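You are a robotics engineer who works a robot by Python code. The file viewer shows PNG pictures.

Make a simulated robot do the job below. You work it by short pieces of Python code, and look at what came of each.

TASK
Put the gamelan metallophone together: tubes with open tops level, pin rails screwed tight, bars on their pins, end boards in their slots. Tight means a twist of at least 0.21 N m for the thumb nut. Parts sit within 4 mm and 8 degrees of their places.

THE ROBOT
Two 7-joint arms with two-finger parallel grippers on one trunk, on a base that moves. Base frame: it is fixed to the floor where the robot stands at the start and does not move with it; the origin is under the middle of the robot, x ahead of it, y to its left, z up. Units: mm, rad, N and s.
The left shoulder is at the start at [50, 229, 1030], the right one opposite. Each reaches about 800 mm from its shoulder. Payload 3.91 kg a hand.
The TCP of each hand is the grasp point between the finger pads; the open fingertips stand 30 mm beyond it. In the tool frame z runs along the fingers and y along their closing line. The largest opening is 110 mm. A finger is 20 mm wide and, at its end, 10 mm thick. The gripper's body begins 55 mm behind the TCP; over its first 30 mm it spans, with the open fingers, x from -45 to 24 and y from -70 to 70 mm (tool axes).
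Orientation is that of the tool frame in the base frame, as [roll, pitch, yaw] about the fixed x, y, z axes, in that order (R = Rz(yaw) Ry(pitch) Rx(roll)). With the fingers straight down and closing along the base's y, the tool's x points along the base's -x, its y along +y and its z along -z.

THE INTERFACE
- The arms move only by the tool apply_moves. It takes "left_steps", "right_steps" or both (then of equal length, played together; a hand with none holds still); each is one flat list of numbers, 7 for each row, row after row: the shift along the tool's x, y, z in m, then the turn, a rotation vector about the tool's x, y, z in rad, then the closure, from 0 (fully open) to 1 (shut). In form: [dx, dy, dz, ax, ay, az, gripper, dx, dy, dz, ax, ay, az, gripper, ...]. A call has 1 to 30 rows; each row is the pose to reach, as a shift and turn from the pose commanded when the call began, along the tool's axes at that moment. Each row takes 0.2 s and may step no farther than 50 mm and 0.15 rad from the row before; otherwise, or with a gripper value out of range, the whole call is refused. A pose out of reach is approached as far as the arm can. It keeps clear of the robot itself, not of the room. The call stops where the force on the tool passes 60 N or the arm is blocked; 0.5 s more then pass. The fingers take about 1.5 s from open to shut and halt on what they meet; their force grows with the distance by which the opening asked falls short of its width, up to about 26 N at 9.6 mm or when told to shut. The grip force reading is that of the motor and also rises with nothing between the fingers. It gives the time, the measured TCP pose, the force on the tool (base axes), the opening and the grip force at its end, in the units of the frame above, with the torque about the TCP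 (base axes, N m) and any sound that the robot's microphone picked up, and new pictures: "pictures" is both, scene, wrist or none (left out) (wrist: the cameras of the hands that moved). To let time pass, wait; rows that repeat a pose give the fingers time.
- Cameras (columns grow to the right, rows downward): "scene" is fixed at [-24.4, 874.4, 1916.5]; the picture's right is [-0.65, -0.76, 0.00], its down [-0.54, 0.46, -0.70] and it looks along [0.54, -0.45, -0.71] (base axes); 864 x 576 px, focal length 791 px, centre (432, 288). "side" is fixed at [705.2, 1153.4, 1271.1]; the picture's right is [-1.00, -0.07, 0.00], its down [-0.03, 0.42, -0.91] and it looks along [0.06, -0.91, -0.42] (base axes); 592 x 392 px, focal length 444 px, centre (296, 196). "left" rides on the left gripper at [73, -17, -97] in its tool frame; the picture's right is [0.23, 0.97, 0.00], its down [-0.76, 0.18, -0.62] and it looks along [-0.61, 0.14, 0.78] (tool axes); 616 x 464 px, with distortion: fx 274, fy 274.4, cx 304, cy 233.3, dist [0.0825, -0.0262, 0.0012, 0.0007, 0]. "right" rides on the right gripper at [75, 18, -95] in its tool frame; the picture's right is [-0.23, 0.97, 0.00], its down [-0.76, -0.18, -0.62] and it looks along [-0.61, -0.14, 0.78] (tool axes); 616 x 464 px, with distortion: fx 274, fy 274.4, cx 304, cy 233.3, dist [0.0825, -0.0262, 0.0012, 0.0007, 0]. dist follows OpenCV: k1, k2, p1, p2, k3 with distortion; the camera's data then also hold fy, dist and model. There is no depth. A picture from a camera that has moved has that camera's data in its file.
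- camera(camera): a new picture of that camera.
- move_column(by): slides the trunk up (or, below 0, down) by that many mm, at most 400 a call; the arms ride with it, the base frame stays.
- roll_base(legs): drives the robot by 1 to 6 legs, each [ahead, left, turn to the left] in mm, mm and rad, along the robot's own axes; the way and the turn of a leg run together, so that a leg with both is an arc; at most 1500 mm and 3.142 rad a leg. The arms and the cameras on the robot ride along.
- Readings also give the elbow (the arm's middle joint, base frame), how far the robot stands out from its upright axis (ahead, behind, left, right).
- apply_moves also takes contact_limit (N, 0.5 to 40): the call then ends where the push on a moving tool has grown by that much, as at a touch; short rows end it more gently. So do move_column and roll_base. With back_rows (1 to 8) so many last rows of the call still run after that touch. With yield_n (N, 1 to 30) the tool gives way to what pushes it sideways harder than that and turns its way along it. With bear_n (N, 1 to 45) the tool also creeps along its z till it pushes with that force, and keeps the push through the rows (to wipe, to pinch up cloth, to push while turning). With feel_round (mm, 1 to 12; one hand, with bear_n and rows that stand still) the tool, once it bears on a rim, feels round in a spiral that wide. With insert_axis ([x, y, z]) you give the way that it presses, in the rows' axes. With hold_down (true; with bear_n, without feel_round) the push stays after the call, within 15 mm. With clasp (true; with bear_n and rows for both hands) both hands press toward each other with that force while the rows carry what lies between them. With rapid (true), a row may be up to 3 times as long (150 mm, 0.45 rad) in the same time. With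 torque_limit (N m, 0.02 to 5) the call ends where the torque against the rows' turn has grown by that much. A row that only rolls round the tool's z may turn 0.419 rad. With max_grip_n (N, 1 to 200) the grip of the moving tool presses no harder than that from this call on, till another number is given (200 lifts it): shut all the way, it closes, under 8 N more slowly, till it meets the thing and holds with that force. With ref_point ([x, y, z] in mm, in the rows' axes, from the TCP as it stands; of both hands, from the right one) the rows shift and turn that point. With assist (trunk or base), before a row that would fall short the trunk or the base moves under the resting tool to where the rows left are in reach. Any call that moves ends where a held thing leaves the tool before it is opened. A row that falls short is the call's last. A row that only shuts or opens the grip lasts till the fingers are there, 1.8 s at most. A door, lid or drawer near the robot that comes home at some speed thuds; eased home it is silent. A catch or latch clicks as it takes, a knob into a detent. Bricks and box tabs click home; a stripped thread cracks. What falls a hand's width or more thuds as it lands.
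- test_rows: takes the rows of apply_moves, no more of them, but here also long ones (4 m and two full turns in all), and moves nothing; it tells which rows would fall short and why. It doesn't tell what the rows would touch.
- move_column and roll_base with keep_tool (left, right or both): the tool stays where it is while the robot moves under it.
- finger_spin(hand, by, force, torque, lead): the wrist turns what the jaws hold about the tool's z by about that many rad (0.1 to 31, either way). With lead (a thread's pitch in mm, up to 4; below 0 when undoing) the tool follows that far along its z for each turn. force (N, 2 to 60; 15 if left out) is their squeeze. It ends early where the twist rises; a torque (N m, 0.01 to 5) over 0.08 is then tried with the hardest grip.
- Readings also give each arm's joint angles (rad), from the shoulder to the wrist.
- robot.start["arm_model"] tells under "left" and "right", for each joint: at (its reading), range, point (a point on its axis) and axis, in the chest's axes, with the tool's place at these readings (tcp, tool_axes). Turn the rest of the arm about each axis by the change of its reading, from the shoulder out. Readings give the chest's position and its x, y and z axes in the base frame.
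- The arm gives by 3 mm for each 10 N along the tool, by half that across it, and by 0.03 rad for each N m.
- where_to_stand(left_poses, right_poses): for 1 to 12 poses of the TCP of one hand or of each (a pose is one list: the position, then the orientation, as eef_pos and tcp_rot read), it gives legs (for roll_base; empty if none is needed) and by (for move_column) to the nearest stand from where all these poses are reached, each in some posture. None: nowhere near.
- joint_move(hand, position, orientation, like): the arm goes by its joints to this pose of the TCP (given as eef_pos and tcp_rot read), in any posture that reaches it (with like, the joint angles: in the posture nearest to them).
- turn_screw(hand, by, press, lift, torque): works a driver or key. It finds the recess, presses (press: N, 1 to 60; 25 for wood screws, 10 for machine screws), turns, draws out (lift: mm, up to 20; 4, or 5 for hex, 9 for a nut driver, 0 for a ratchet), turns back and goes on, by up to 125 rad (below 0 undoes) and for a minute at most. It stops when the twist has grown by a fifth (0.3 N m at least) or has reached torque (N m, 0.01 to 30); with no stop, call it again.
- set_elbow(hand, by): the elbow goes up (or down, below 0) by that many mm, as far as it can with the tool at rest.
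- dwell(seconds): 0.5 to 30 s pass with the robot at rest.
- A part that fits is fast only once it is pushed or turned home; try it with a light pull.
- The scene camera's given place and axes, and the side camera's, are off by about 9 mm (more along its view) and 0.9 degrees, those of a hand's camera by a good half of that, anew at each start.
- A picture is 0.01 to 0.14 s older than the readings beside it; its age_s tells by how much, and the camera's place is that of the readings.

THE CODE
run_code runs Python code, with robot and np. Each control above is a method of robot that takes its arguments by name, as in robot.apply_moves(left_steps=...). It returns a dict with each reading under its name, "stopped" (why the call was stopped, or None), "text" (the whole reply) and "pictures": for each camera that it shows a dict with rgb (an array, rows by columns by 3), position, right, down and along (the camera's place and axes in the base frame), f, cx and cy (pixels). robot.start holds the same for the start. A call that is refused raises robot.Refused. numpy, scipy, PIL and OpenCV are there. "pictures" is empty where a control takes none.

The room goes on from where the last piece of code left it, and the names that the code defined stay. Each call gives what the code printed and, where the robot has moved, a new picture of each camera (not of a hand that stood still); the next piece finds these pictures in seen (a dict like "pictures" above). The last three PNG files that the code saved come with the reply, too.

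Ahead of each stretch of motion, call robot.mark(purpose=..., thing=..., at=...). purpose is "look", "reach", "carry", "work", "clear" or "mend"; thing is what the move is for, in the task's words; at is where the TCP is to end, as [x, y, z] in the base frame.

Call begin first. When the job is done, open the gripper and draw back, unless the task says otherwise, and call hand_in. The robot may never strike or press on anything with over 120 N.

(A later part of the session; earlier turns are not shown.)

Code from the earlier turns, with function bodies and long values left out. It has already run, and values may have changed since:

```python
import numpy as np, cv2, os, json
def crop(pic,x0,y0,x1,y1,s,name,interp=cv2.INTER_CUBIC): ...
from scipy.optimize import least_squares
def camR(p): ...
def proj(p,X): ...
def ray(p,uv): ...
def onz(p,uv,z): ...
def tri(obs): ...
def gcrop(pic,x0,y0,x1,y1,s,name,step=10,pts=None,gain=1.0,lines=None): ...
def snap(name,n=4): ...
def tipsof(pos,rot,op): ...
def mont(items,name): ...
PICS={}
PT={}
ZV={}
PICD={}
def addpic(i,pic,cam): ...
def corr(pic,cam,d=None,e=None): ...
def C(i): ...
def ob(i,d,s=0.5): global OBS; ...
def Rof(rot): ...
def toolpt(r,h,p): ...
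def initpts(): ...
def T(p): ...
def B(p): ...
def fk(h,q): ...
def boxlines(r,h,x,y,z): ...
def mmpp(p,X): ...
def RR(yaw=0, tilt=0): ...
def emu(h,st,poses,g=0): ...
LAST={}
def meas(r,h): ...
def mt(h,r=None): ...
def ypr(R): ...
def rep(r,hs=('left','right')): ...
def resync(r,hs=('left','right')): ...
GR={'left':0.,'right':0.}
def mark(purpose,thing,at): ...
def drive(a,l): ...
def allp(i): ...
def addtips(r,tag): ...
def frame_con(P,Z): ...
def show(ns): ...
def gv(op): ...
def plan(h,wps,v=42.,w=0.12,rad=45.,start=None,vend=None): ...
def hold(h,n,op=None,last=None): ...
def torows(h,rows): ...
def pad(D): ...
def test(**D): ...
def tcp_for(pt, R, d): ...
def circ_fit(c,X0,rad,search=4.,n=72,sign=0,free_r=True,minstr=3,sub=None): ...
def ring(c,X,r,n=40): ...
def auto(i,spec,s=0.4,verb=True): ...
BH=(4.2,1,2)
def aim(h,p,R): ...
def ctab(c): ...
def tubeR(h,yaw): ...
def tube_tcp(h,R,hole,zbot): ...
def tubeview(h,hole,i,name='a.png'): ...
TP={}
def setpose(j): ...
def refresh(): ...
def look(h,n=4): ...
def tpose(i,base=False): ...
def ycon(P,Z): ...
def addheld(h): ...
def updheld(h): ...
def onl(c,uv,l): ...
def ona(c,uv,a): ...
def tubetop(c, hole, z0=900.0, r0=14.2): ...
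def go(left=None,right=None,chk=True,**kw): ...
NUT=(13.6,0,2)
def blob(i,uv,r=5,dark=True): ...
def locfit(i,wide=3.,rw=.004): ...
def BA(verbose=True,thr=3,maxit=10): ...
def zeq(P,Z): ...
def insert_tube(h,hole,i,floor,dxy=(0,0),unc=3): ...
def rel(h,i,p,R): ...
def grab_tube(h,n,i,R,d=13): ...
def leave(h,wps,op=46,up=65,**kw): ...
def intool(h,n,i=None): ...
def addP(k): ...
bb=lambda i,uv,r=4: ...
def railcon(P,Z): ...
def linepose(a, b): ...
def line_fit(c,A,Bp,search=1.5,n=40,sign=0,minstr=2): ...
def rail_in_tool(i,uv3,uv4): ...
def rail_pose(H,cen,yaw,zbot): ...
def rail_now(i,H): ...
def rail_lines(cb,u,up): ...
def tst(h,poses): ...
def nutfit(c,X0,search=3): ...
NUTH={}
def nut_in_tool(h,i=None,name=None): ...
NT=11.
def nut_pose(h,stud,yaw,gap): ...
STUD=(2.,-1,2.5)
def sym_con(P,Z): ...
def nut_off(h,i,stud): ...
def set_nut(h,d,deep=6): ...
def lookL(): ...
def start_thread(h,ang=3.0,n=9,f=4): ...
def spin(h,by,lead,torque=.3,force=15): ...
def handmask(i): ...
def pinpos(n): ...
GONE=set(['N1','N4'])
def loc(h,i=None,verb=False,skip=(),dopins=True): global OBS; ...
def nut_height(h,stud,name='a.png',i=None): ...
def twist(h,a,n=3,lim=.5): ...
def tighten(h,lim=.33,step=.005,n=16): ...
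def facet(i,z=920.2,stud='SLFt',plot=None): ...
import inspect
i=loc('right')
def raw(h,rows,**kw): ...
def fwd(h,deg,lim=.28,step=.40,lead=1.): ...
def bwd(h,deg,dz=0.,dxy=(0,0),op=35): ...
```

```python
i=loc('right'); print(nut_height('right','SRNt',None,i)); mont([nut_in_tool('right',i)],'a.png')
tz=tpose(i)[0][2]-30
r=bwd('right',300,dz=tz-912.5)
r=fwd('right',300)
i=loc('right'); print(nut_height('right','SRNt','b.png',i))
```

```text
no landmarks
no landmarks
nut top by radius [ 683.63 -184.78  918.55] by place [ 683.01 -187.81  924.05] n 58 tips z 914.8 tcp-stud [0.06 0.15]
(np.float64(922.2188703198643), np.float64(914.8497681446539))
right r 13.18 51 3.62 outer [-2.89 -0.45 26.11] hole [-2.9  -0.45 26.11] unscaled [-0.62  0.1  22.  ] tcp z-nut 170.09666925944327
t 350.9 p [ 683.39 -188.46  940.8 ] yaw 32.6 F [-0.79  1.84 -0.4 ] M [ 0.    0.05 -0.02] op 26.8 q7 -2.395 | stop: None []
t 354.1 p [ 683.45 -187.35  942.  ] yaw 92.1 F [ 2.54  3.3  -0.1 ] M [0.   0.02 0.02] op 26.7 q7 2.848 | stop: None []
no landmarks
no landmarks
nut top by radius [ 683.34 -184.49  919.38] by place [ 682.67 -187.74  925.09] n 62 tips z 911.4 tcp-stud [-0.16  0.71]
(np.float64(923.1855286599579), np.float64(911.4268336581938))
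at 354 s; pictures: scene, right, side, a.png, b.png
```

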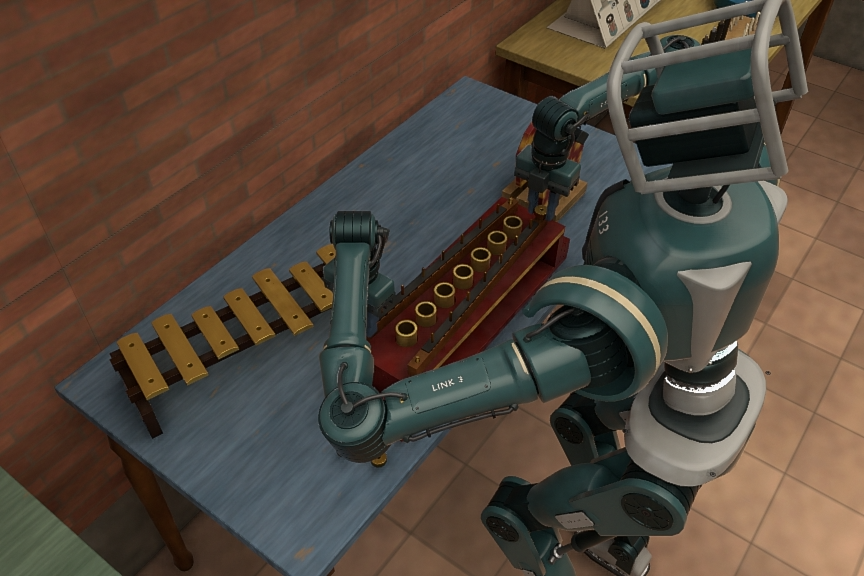

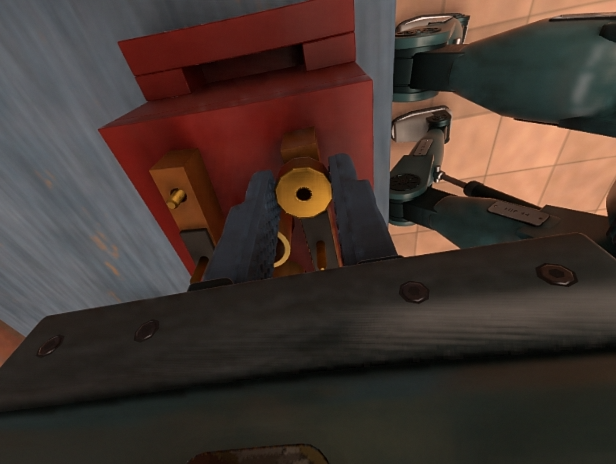

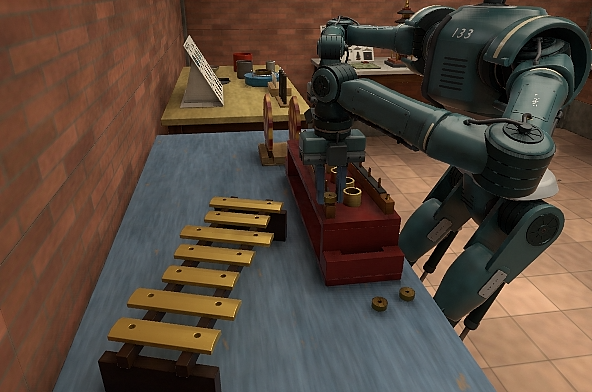

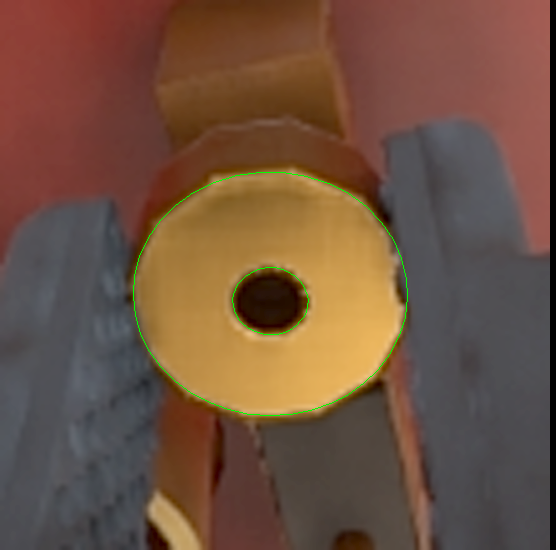

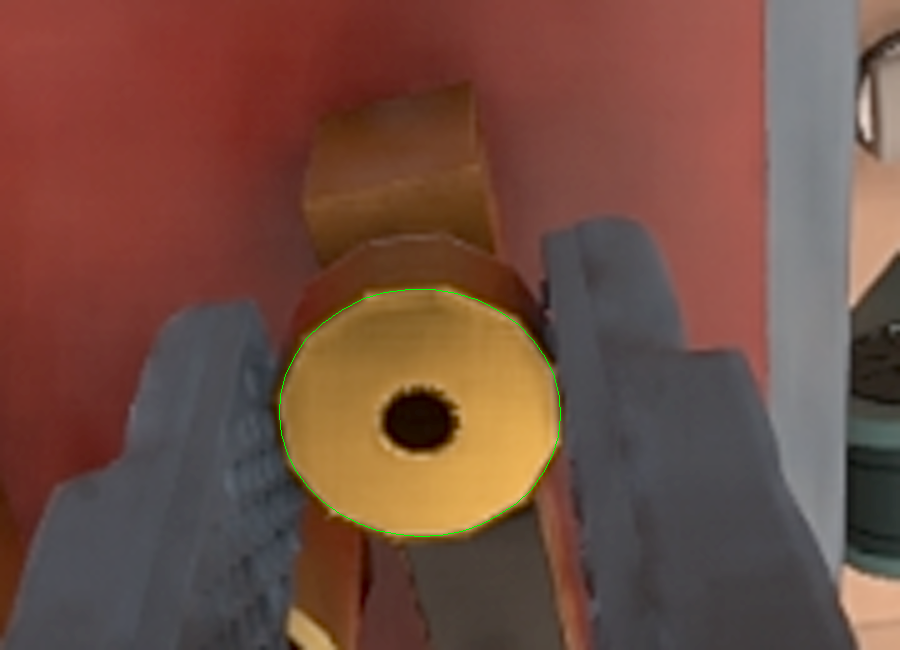

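```python
print([k for k in PICS if k[0]=='R'][-6:])
def relpose(i0,i1,pts):
    """pts: list of (u,v,z) in i0; returns camera of i1 made consistent with i0"""
    g=[cv2.cvtColor(PICS[i][0]['rgb'].astype(np.uint8),cv2.COLOR_RGB2GRAY) for i in (i0,i1)]
    c0=C(i0); X=np.array([np.ravel(onz(c0,(u,v),z)) for u,v,z in pts]); u0=np.array([p[:2] for p in pts],np.float32)
    pr=proj(C(i1),X).astype(np.float32)
    u1,st,er=cv2.calcOpticalFlowPyrLK(g[0],g[1],u0.reshape(-1,1,2),pr.reshape(-1,1,2).copy(),winSize=(13,13),maxLevel=0,flags=cv2.OPTFLOW_USE_INITIAL_FLOW); u1=u1.reshape(-1,2)
    pic,h=PICS[i1]; f=lambda d:np.r_[((proj(corr(pic,h,e=d),X)-u1)/.2).ravel(),d[:3]/2,d[3:]/.003]
    so=least_squares(f,np.zeros(6),loss='soft_l1',x_scale=[1,1,1,.003,.003,.003]); PICD[i1]=so.x
    print(i1,'corr',tpose(i1)[0]-T(TP[i1][0]),'res',np.linalg.norm(proj(C(i1),X)-u1,axis=1).round(1))
gcrop(C('R61'),80,0,470,290,3,'a.png',step=20,gain=1.4)
```

```text
['R57', 'R58', 'R59', 'R60', 'R61', 'R62']
at 354 s; pictures: a.png
```

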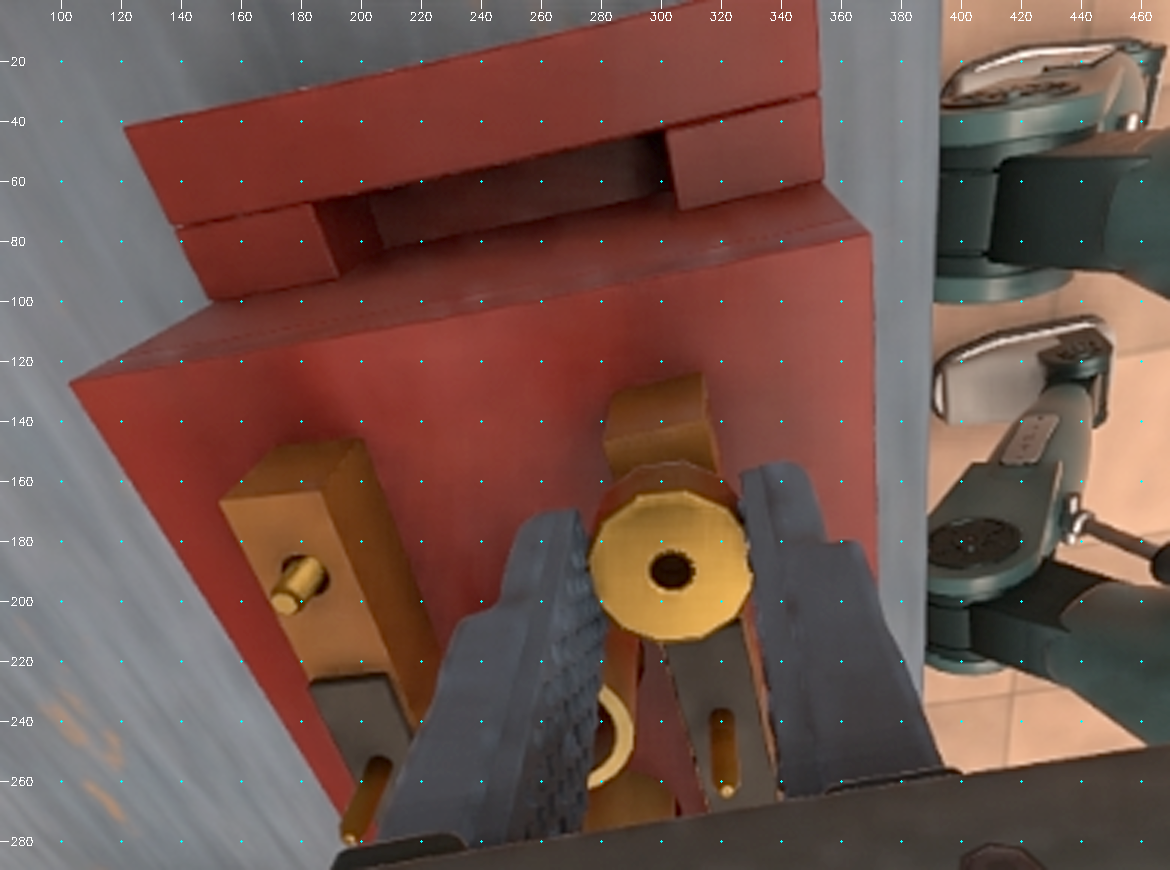

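```python
PTS_R=[(122,42,818.6),(138,75,818.6),(185,67,818.6),(301,43,818.6),(306,69,818.6),(353,31,818.6),(103,127,879),(370,77,879),(153,167,904.6),(187,163,904.6),(175,199,913),(184,226,909),(209,225,909),(314,124,879),(107,267,760),(440,172,100)]
relpose('R61','R62',PTS_R[:-1])
def nut_uv(i,stud):
    c=C(i); p,R=tpose(i); X=PT[stud].copy(); X[2]=923
    f=circ_fit(c,X,13.5,sign=0,search=2.2,n=120,sub=lambda u:abs(u@R[:,1])<.97); g=circ_fit(c,f['X'],3.4,sign=1,search=1.0)
    o=c['position']; out=[]
    for q in (f,g):
        d=T(q['X']-o); t=(T(PT[stud]-o)[:2]@d[:2])/(d[:2]@d[:2]); out.append(round(float((T(o)+t*d)[2]),2))
    print(i,'top by rim, by hole',out,'r',round(f['r'],2),round(g['r'],2)); return out
for i in('R61','R62'): nut_uv(i,'SRNt')
```

```text
R62 corr [ 0.11 -0.53 -1.12] res [0.2 0.2 0.2 0.2 0.2 0.1 0.3 0.4 0.1 0.2 0.2 0.1 0.1 0.4 1.4]
R61 top by rim, by hole [924.05, 924.05] r 13.16 3.62
R62 top by rim, by hole [923.15, 923.21] r 13.09 3.58
at 354 s; pictures: none, as the robot has not moved
```

```python
for k in range(3):
    r=bwd('right',300,dz=-1.5 if k==0 else -0.8)
    r=fwd('right',300)
    if r['stopped']: break
    i=look('right'); relpose('R61',i,PTS_R[:-2]); nut_uv(i,'SRNt'); print('tips',tpose(i)[0][2]-30)
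```

```text
t 358.7 p [ 681.77 -189.2   942.8 ] yaw 31.9 F [-1.5  1.9 -0.5] M [0.03 0.01 0.04] op 26.7 q7 -2.389 | stop: None []
t 361.9 p [ 682.7  -186.65  942.6 ] yaw 92.3 F [-0.23  6.74 -0.6 ] M [0.17 0.14 0.05] op 25.3 q7 2.845 | stop: None []
R63 corr [ 0.3  -0.34 -0.88] res [0.  0.2 0.1 0.2 0.1 0.1 0.1 0.1 0.3 0.3 0.2 0.3 0.3 1.1]
R63 top by rim, by hole [922.47, 922.51] r 12.98 3.54
tips 910.8097847679288
t 366.3 p [ 682.61 -190.02  943.  ] yaw 32.6 F [-0.23  1.19 -0.1 ] M [ 0.03  0.01 -0.01] op 26.8 q7 -2.393 | stop: None []
t 369.5 p [ 683.52 -186.23  942.7 ] yaw 92.1 F [-1.19  5.32 -0.4 ] M [ 0.2  -0.03  0.02] op 25.1 q7 2.848 | stop: None []
R64 corr [ 0.52 -0.08 -0.8 ] res [0.  0.2 0.  0.4 0.1 0.  0.2 0.1 0.1 0.1 0.1 0.1 0.  0.5]
R64 top by rim, by hole [921.67, 921.65] r 12.92 3.51
tips 910.9577479726672
t 373.9 p [ 682.49 -188.35  943.1 ] yaw 32.5 F [-1.26  2.05  0.6 ] M [0.08 0.02 0.04] op 27.1 q7 -2.395 | stop: None []
t 377.5 p [ 683.09 -189.31  942.4 ] yaw 93.2 F [ 0.8  -0.09  0.7 ] M [-0.01 -0.12 -0.11] op 25.0 q7 2.831 | stop: stopped in row 14 (right hand): the torque grew by the amount asked; the commanded pose is now the measured one []
at 378 s; pictures: scene, side
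```

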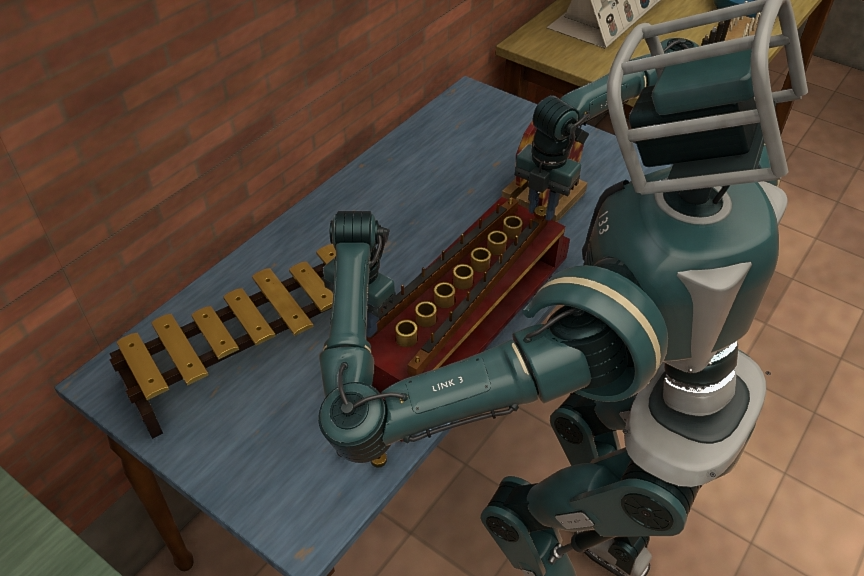

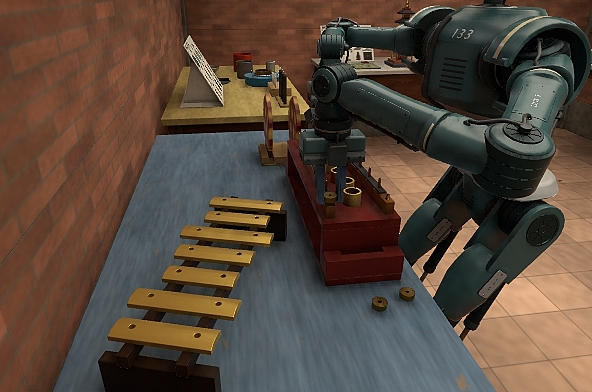

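```python
i=look('right'); relpose('R61',i,PTS_R[:-2]); zz=nut_uv(i,'SRNt'); print('tips',tpose(i)[0][2]-30)
for j,z in (('R61',924.05),('R62',923.2),('R63',922.5),('R64',921.65),(i,zz[0])): facet(j,z,'SRNt')
mont([(C('R64'),250,130,360,240,5,dict(gain=1.3,step=0)),(C(i),250,130,360,240,5,dict(gain=1.3,step=0))],'a.png')
print(LAST['r']['text'])
```

```text
R65 corr [ 0.27  0.06 -0.64] res [0.  0.1 0.3 0.  0.1 0.1 0.1 0.1 0.2 0.4 0.1 0.2 0.3 1. ]
R65 top by rim, by hole [920.88, 920.89] r 12.82 3.5
tips 911.1814142144706
R61 vertex azimuth [(10.2, 0.18), (10.4, 0.14)] yaw 92.2 op 25.3
R62 vertex azimuth [(9.1, 0.17), (8.4, 0.16)] yaw 92.4 op 26.7
R63 vertex azimuth [(25.1, 0.18), (24.9, 0.16)] yaw 92.7 op 25.3
R64 vertex azimuth [(10.1, 0.17), (9.7, 0.16)] yaw 92.4 op 25.1
R65 vertex azimuth [(10.8, 0.17), (11.1, 0.18)] yaw 92.6 op 25.0
time_s: 377.5
left_eef_pos: [700.7, 409.8, 937.7]
left_tcp_rot: [-3.14, -0.003, -1.331]
left_ft_force: [0.0, 0.5, -0.5]
left_torque: [0.14, -0.2, 0.01]
left_opening: 25.5
left_gripper_force: 26.0
left_joint angles: [1.175, 0.901, -1.107, 1.918, -1.752, 1.785, -0.63]
left_elbow: [462.5, 585.0, 1066.6]
right_eef_pos: [708.4, -24.8, 942.4]
right_tcp_rot: [-3.138, -0.004, -1.28]
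right_ft_force: [0.8, 0.1, 0.7]
right_torque: [0.02, -0.12, -0.11]
right_opening: 25.0
right_gripper_force: 25.4
right_joint angles: [1.538, 0.974, -1.555, 2.285, -1.597, 1.576, 2.831]
right_elbow: [682.1, -324.2, 1132.3]
right joints allow a turn about the tool's z of: [0.175, -5.76]
trunk travel left (down, up): [-358.0, 145.0]
robot x, y, heading: [333.4, 81.4, 0.241]
stands out: [489.0, 295.0, 532.0, 533.0]
chest position: [334.8, 80.5, 1138.5]
chest axes: [[0.9715, 0.2369, 0.0], [-0.2369, 0.9715, 0.0], [0.0, 0.0, 1.0]]
stopped in row 14 (right hand): the torque grew by the amount asked; the commanded pose is now the measured one
at 378 s; pictures: a.png
```

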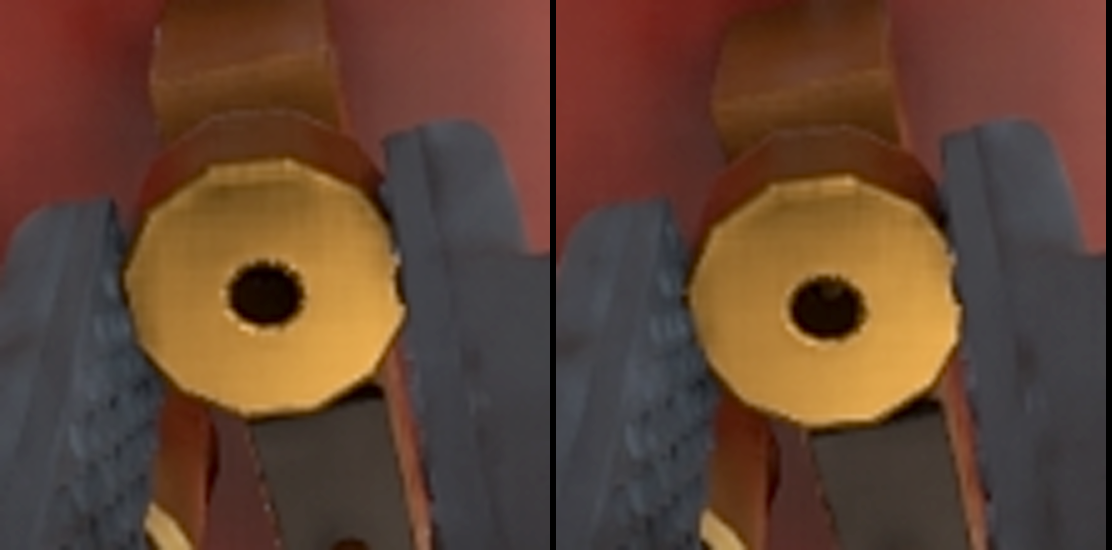

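```python
r=bwd('right',120,dz=0)
i0=look('right'); facet(i0,920.9,'SRNt')
r=fwd('right',110,lim=.3,step=.12)
i=look('right'); facet(i,920.9,'SRNt')
mont([(C(i0),250,130,360,240,5,dict(gain=1.3,step=0)),(C(i),250,130,360,240,5,dict(gain=1.3,step=0))],'a.png')
```

```text
t 379.9 p [ 683.91 -189.31  943.1 ] yaw -146.4 F [-2.03  2.24  0.  ] M [0.09 0.02 0.04] op 27.2 q7 0.731 | stop: None []
R66 vertex azimuth [(11.5, 0.2), (13.9, 0.16)] yaw -146.4 op 27.2
t 381.9 p [ 683.15 -188.2   943.5 ] yaw -177.9 F [0.84 0.93 0.3 ] M [ 0.02 -0.01 -0.21] op 25.2 q7 1.278 | stop: stopped in row 7 (right hand): the torque grew by the amount asked; the commanded pose is now the measured one []
R67 vertex azimuth [(10.3, 0.22), (9.9, 0.19)] yaw -177.9 op 25.2
at 382 s; pictures: scene, right, side, a.png
```

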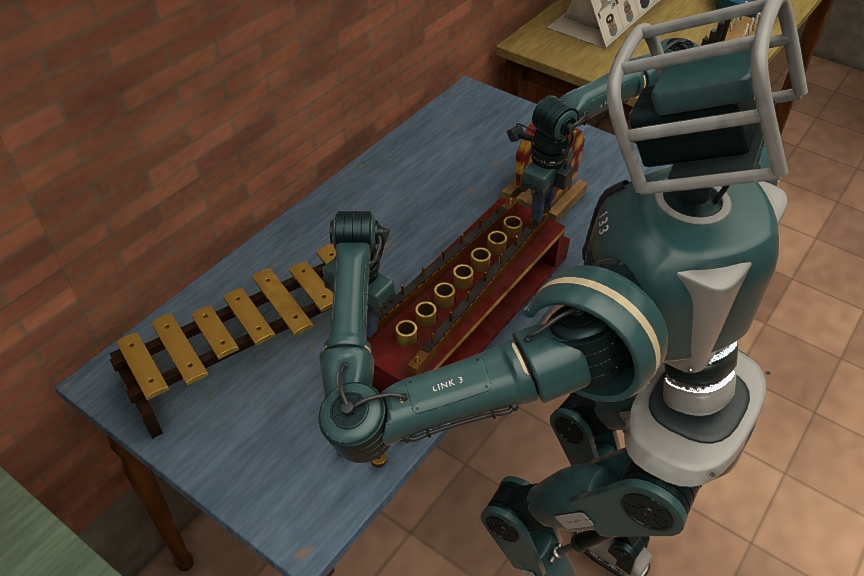

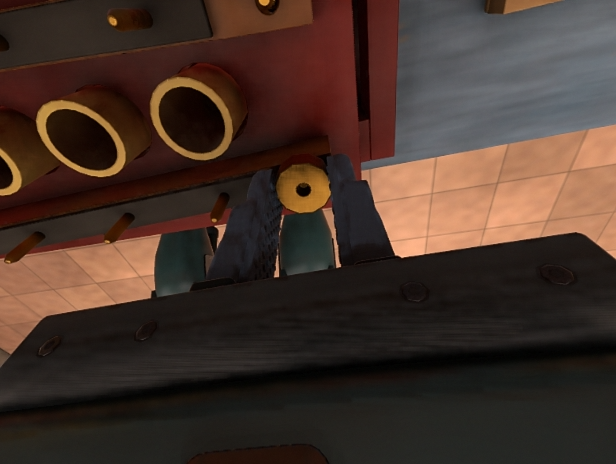

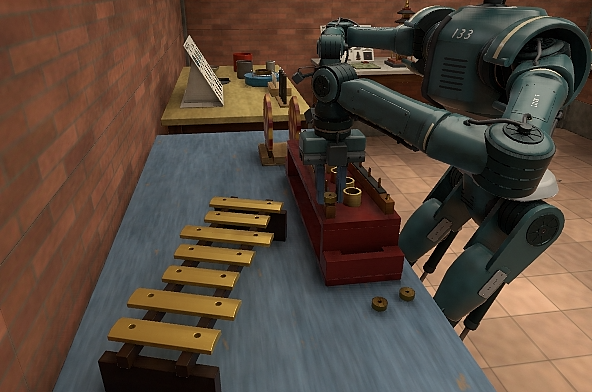

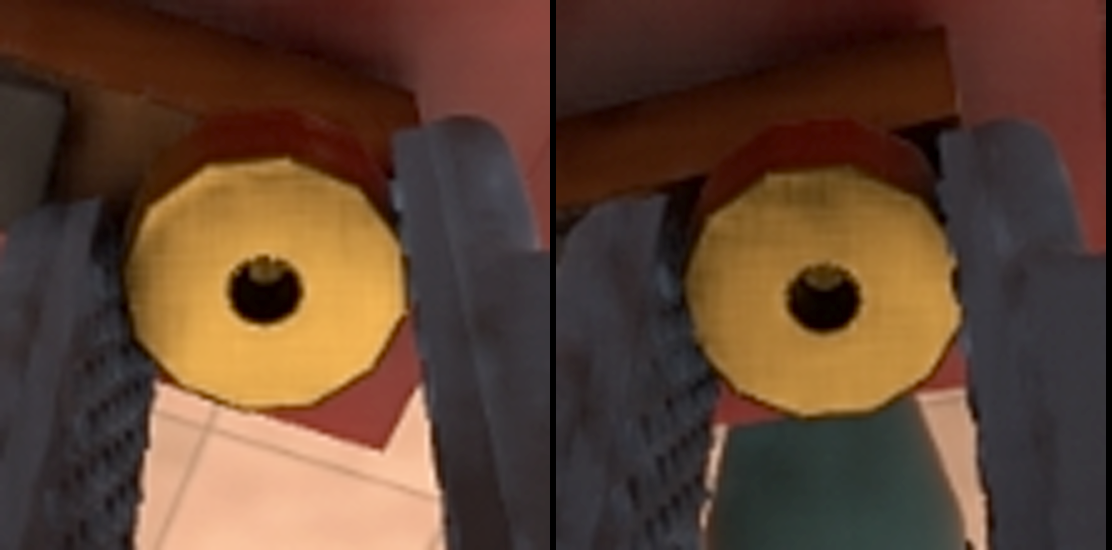

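```python
def snug(hs,deg=9,n=2,hold_=2):
    a=np.radians(deg); rows=[[0,0,0,0,0,a*min(k,n)/n,1.] for k in range(1,n+hold_+1)]
    r=robot.apply_moves(**{h+'_steps':[float(x) for row in rows for x in row] for h in hs}); resync(r,hs); LAST['r']=r
    for h in hs: print(h,'t',r['time_s'],'yaw',round(ypr(mt(h)[1])[0],1),'M',T(r[h+'_torque']),'F',T(r[h+'_ft_force']),'op',r[h+'_opening'])
    print([l for l in r['text'].split('\n') if not l.startswith(('left_','right_','time_s','trunk travel','robot x','stands out','chest ')) and 'allow a turn' not in l])
    return r
il=look('left'); facet(il,920.3,'SLFt')
mark('work','snug the thumb nuts on the pin rails',mt('right')[0])
r=snug(['left','right'])
il=look('left'); facet(il,920.3,'SLFt'); i=look('right'); facet(i,920.9,'SRNt')
```

```text
L68 vertex azimuth [(22.3, 0.2), (22.7, 0.15)] yaw 90.2 op 25.5
left t 382.7 yaw 81.8 M [-0.02 -0.04  0.4 ] F [ 0.61 -0.87 -0.4 ] op 25.6
right t 382.7 yaw 173.9 M [-0.   -0.01  0.33] F [-0.3   0.48  0.9 ] op 26.5
[]
L69 vertex azimuth [(18.1, 0.2), (16.9, 0.16)] yaw 81.8 op 25.6
R70 vertex azimuth [(9.3, 0.22), (9.5, 0.13)] yaw 174.0 op 26.5
at 383 s; pictures: scene, right, left, side
```

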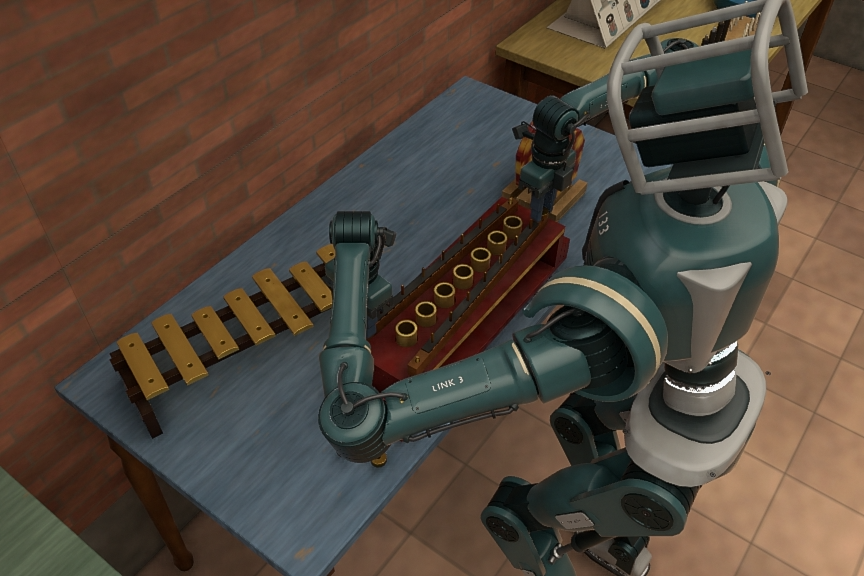

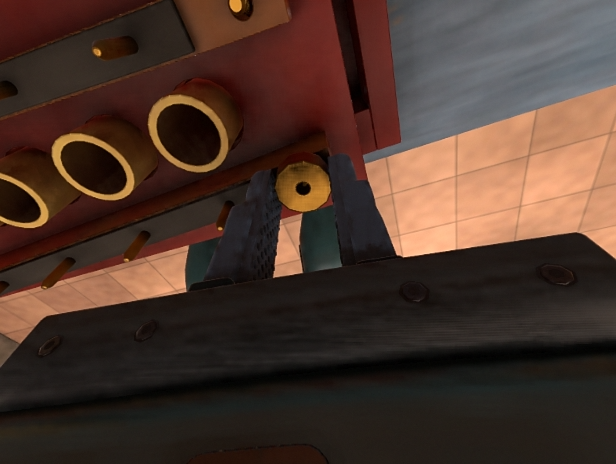

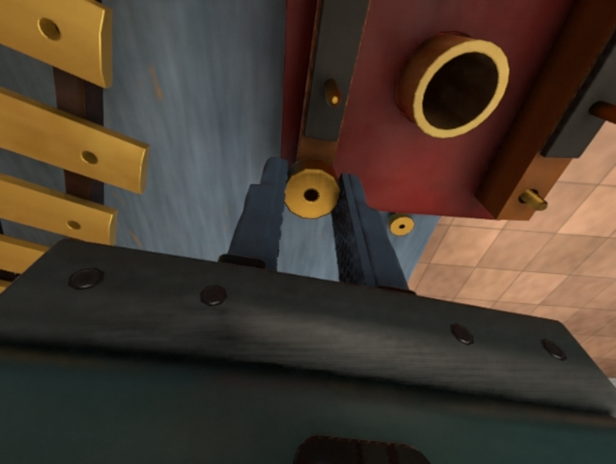

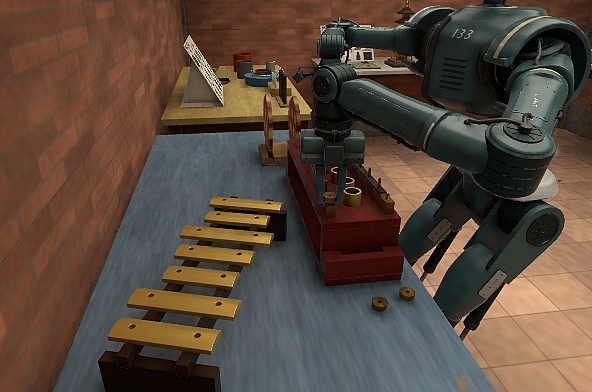

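```python
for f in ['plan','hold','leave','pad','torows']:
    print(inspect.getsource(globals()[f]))
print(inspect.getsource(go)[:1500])
print(T(PT['N2']),T(PT['N3']),ZV, NT)
print(NUT,STUD,BH)
```

```text
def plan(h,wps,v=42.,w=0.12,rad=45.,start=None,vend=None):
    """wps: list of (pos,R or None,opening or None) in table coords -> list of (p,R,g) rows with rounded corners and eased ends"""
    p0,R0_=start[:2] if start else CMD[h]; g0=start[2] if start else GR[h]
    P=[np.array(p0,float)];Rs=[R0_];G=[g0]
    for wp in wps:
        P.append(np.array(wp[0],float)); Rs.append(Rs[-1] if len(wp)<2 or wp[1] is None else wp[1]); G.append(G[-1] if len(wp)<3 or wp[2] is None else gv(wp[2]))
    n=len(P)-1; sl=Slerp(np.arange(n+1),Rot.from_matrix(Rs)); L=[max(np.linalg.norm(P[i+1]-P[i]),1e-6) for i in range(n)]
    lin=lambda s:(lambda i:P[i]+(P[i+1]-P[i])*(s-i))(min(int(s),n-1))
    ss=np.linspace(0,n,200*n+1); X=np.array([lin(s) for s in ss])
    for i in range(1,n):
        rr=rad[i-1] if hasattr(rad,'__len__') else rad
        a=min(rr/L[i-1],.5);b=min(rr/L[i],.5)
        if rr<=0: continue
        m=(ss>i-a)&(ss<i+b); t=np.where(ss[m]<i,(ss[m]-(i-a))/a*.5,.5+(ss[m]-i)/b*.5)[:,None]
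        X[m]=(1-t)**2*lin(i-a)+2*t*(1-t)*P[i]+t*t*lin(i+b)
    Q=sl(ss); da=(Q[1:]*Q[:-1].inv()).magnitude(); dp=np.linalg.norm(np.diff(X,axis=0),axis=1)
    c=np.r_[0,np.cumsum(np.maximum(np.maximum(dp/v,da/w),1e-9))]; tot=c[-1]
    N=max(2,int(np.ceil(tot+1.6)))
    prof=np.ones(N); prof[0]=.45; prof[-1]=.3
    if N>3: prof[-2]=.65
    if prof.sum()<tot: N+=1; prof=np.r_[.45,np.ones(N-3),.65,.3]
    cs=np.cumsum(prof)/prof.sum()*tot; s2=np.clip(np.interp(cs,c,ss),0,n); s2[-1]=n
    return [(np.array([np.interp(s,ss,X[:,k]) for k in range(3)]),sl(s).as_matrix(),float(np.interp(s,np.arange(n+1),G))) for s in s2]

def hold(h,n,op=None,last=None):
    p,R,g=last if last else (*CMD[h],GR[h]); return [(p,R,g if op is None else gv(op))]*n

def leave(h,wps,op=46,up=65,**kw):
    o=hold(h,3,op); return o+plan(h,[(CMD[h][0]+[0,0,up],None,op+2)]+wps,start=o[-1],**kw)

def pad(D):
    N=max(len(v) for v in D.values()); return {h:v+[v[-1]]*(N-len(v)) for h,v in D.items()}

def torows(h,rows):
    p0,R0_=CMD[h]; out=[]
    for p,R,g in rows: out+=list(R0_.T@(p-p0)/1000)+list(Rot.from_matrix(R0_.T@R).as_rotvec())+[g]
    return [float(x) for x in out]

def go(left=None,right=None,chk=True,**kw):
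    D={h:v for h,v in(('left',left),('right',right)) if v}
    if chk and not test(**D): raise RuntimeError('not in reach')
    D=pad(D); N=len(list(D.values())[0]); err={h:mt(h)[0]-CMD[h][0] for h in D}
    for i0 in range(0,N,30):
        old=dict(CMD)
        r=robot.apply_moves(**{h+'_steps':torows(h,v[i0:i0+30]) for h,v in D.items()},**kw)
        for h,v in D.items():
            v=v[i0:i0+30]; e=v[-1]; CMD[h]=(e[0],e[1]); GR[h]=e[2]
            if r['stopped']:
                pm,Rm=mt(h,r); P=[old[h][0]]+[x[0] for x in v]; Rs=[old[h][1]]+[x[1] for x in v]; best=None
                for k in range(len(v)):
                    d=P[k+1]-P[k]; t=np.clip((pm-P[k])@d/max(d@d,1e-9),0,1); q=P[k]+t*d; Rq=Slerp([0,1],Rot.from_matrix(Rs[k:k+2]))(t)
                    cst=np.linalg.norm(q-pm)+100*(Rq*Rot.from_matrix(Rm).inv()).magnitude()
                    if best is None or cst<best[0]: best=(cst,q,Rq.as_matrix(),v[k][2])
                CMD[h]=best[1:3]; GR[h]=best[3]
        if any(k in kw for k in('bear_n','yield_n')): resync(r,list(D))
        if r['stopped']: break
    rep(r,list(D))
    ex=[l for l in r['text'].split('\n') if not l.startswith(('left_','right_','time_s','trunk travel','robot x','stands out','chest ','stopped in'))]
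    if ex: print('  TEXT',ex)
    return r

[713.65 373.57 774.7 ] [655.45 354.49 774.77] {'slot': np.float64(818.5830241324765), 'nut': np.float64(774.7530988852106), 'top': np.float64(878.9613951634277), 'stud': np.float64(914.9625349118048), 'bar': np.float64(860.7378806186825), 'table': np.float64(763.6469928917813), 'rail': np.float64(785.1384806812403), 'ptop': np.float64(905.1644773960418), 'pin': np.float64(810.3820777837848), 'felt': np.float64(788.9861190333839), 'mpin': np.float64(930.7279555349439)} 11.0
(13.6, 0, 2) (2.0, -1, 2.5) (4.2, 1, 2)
at 383 s; pictures: none, as the robot has not moved
```

```python
n2=T(PT['N2']); hov=n2+[0,0,22+22]
mark('reach','thumb nut for the near-left stud',hov)
L=leave('left',[((730,350,990),RR(150),44),(hov+[0,0,60],RR(170),44),(hov,RR(170),44)],op=38,up=50)
Rr=leave('right',[((600,-370,1070),RR(-120),40)],op=38,up=55)
r=go(left=L,right=Rr)
i=look('left'); c=C(i)
ls=auto(i,{'N2':NUT,'N3':NUT}); gcrop(c,150,60,460,280,3,'a.png',gain=1.3,step=0,lines=ls)
```

```text
test 21 every row is in reach
t 387.7 stopped None chest [ 345.98   -1.11 1139.2 ] {}
  left [713.66 373.88 817.5 ] ypr [169.32  -0.     0.03]  err [ 0.01  0.31 -1.2 ][-0.03  0.01 -0.68] F [ 0.05 -0.22 -0.6 ] M [ 0.   -0.03 -0.02] op 43.3 gf 0.1 
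     q [0.939, 1.34, -1.293, 1.955, -1.831, 1.314, 0.44] elb [ 468.54  523.68 1090.1 ]
  right [ 599.94 -370.52 1071.4 ] ypr [-120.78   -0.     -0.26]  err [-0.06 -0.52  1.4 ][ 0.13  0.23 -0.78] F [ 0.21 -1.28 -0.2 ] M [ 0.01 -0.01  0.02] op 40.3 gf 0.1 
     q [1.731, 1.677, -1.213, 2.332, -1.203, 1.951, -0.307] elb [ 381.11 -536.88 1143.4 ]
  TEXT ["left joints allow a turn about the tool's z of: [3.316, -2.443]", "right joints allow a turn about the tool's z of: [3.316, -2.618]"]
  L71 N2 [ 0.39 -0.2 ] r 13.19 n 72
  L71 N3 [ 0.2  -0.11] r 13.18 n 71
at 388 s; pictures: scene, right, left, side, a.png
```

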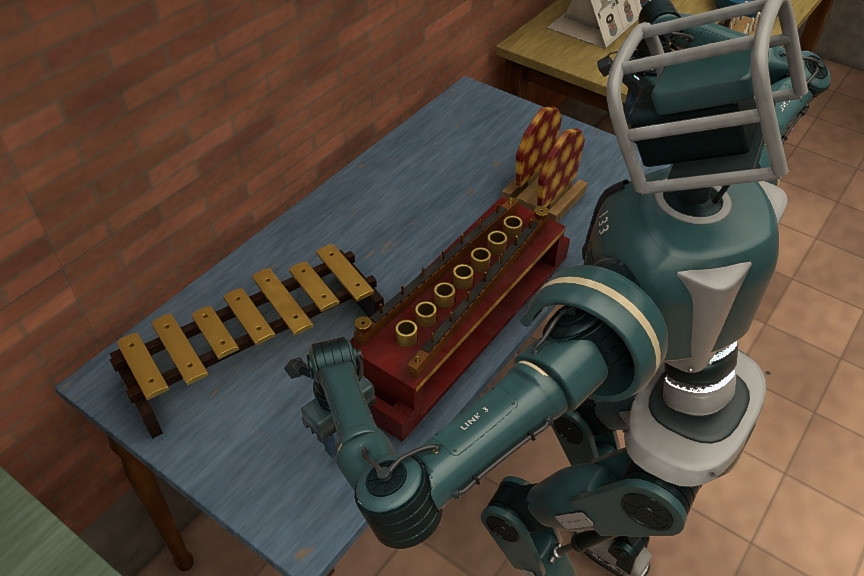

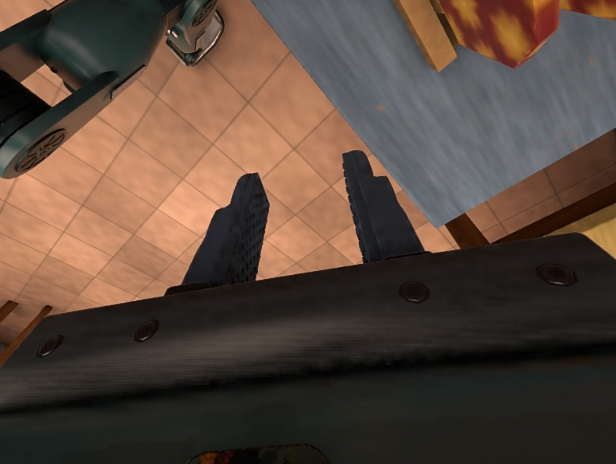

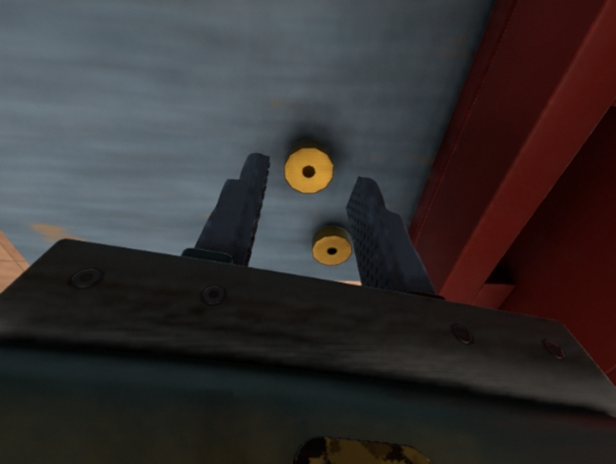

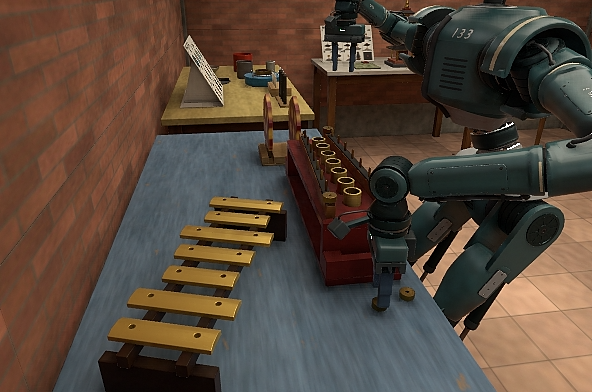

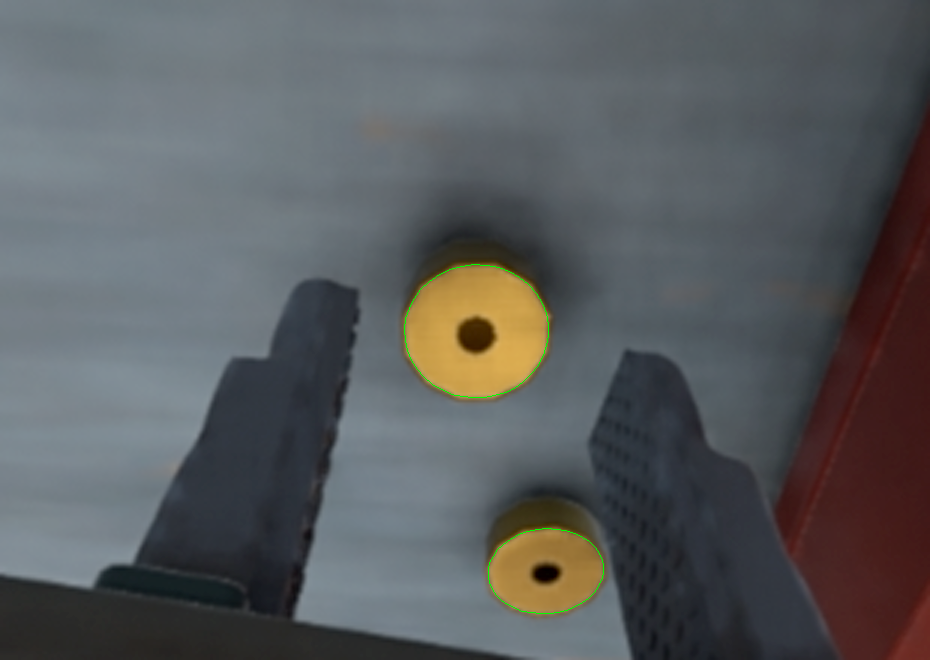

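```python
def vert_az(i,X):
    c=C(i); f=circ_fit(c,X,13.3,sign=0,search=1.5,n=240); Q=T(f['Q'])[:,:2]-T(f['X'])[:2]; a=np.arctan2(Q[:,1],Q[:,0]); rr=np.linalg.norm(Q,axis=1)-f['r']
    m=np.abs(rr)<.6; s=np.linalg.lstsq(np.c_[np.cos(12*a),np.sin(12*a),np.ones_like(a)][m],rr[m],rcond=None)[0]
    return np.degrees(np.arctan2(s[1],s[0]))/12%30,np.hypot(*s[:2]),T(f['X'])
def pick_nut(h,i,name,yaw0):
    az,amp,X=vert_az(i,PT[name]); yaw=yaw0+((az+15-90-yaw0+15)%30-15); print('vertex',az,amp,'yaw',yaw,X)
    p,R=rel(h,i,X+[0,0,21.5],RR(yaw)); mark('reach','thumb nut',p)
    rows=plan(h,[(p,R,40)],v=12); rows+=hold(h,1,0,rows[-1]); go(**{h:rows}); GONE.add(name); return yaw
yaw=pick_nut('left',i,'N2',170)
it=nut_in_tool('left'); mont([it],'a.png')
```

```text
vertex 18.14058304003413 0.1676102415719101 yaw 183.14058304003413 [714.03 373.4  774.7 ]
test 5 every row is in reach
t 389.5 stopped None chest [ 345.98   -1.11 1139.2 ] {}
  left [713.38 373.54 796.6 ] ypr [-176.81   -0.17   -0.38]  err [-0.71 -0.81 -0.77][ 0.37 -0.06 -0.69] F [-0.14 -0.17  0.7 ] M [-0.    0.04  0.01] op 25.3 gf 25.9 
     q [0.895, 1.318, -1.3, 1.925, -1.873, 1.271, 0.684] elb [ 471.84  526.28 1081.3 ]
  TEXT ["left joints allow a turn about the tool's z of: [3.665, -2.269]"]
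left r 13.09 54 3.51 outer [-2.48  0.78 27.09] hole [-2.6   0.72 27.09] unscaled [ 0.4  0.  22. ] tcp z-nut 22.443443179362475
at 390 s; pictures: scene, left, side, a.png
```

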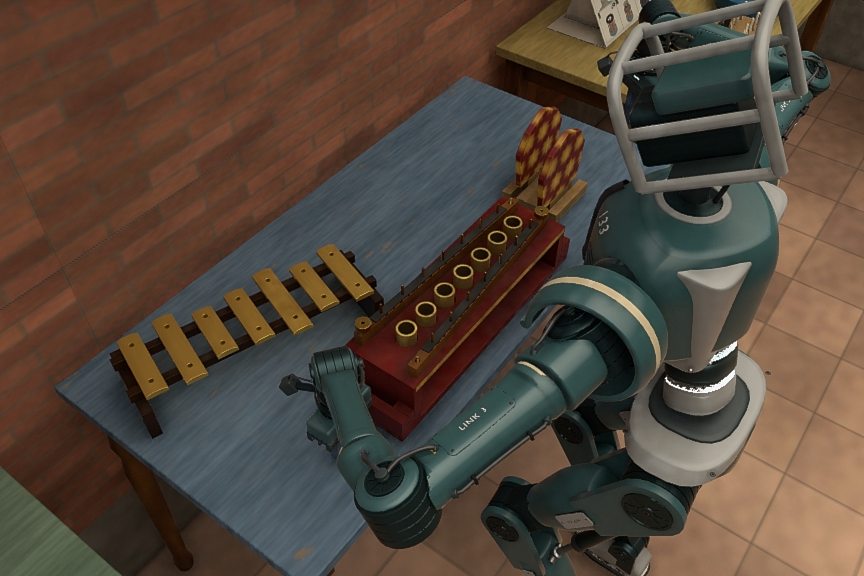

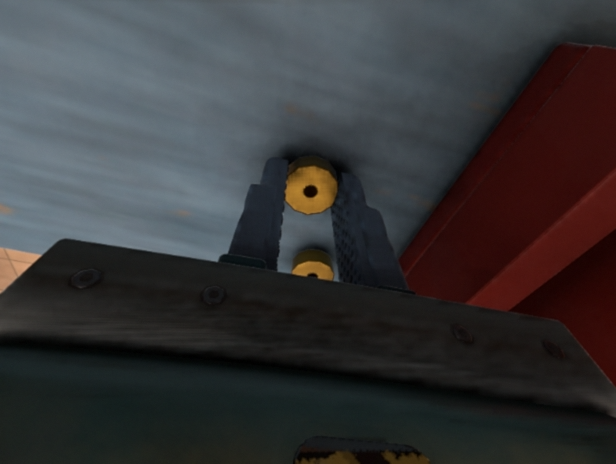

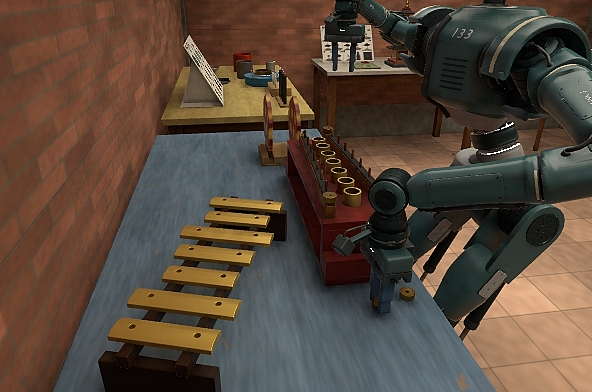

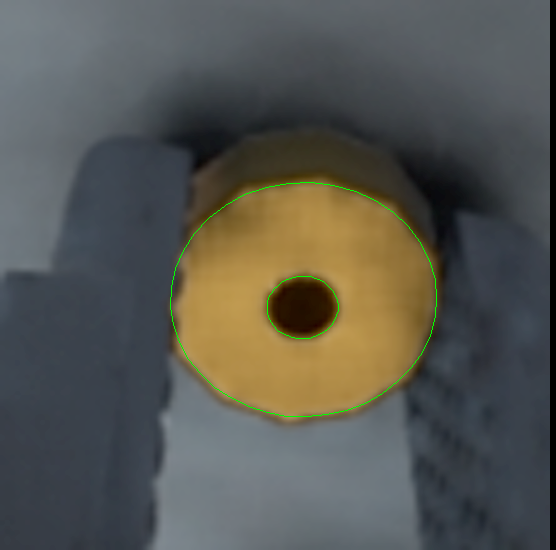

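```python
NUTH['left']['c']=np.array([0.15,0.05,22.4])
p,R=nut_pose('left','SLNt',183,10)
mark('carry','thumb nut onto the near-left stud of the pin rail',p-[0,0,11])
r=go(left=plan('left',[((708,368,880),None,None),((680,300,985),R,None),(p+[0,0,22],R,None),(p,R,None)],rad=[45,45,18]))
i=loc('left'); d=nut_off('left',i,'SLNt')
c=C(i); gcrop(c,150,60,460,280,3,'a.png',gain=1.3,step=0,pts=proj(c,np.array([PT['SLNt'],PT['P1'],pinpos('Q1'),pinpos('Q2')])))
```

```text
test 9 every row is in reach
t 391.8 stopped None chest [ 344.66    0.23 1135.9 ] {}
  left [660.27 235.72 959.2 ] ypr [-177.5    -0.11    0.09]  err [-1.71 -0.08  0.78][-0.09 -0.12 -0.5 ] F [ 0.42 -1.23 -1.  ] M [ 0.04 -0.03  0.01] op 25.3 gf 25.7 
     q [1.253, 1.145, -1.169, 2.37, -1.583, 1.738, 1.237] elb [ 530.72  501.67 1098.4 ]
  TEXT ["left joints allow a turn about the tool's z of: [4.189, -1.745]"]
L73 corr [-1.12  1.51 -0.62] {'P1': 0.1, 'P2': 0.0, 'N3': 0.0, 'Q3': 0.2}
left nut - stud [-2.39  0.55 10.16] ypr [-177.6    -0.07    0.05] corr [-1.12  1.51 -0.62]
at 392 s; pictures: scene, left, side, a.png
```

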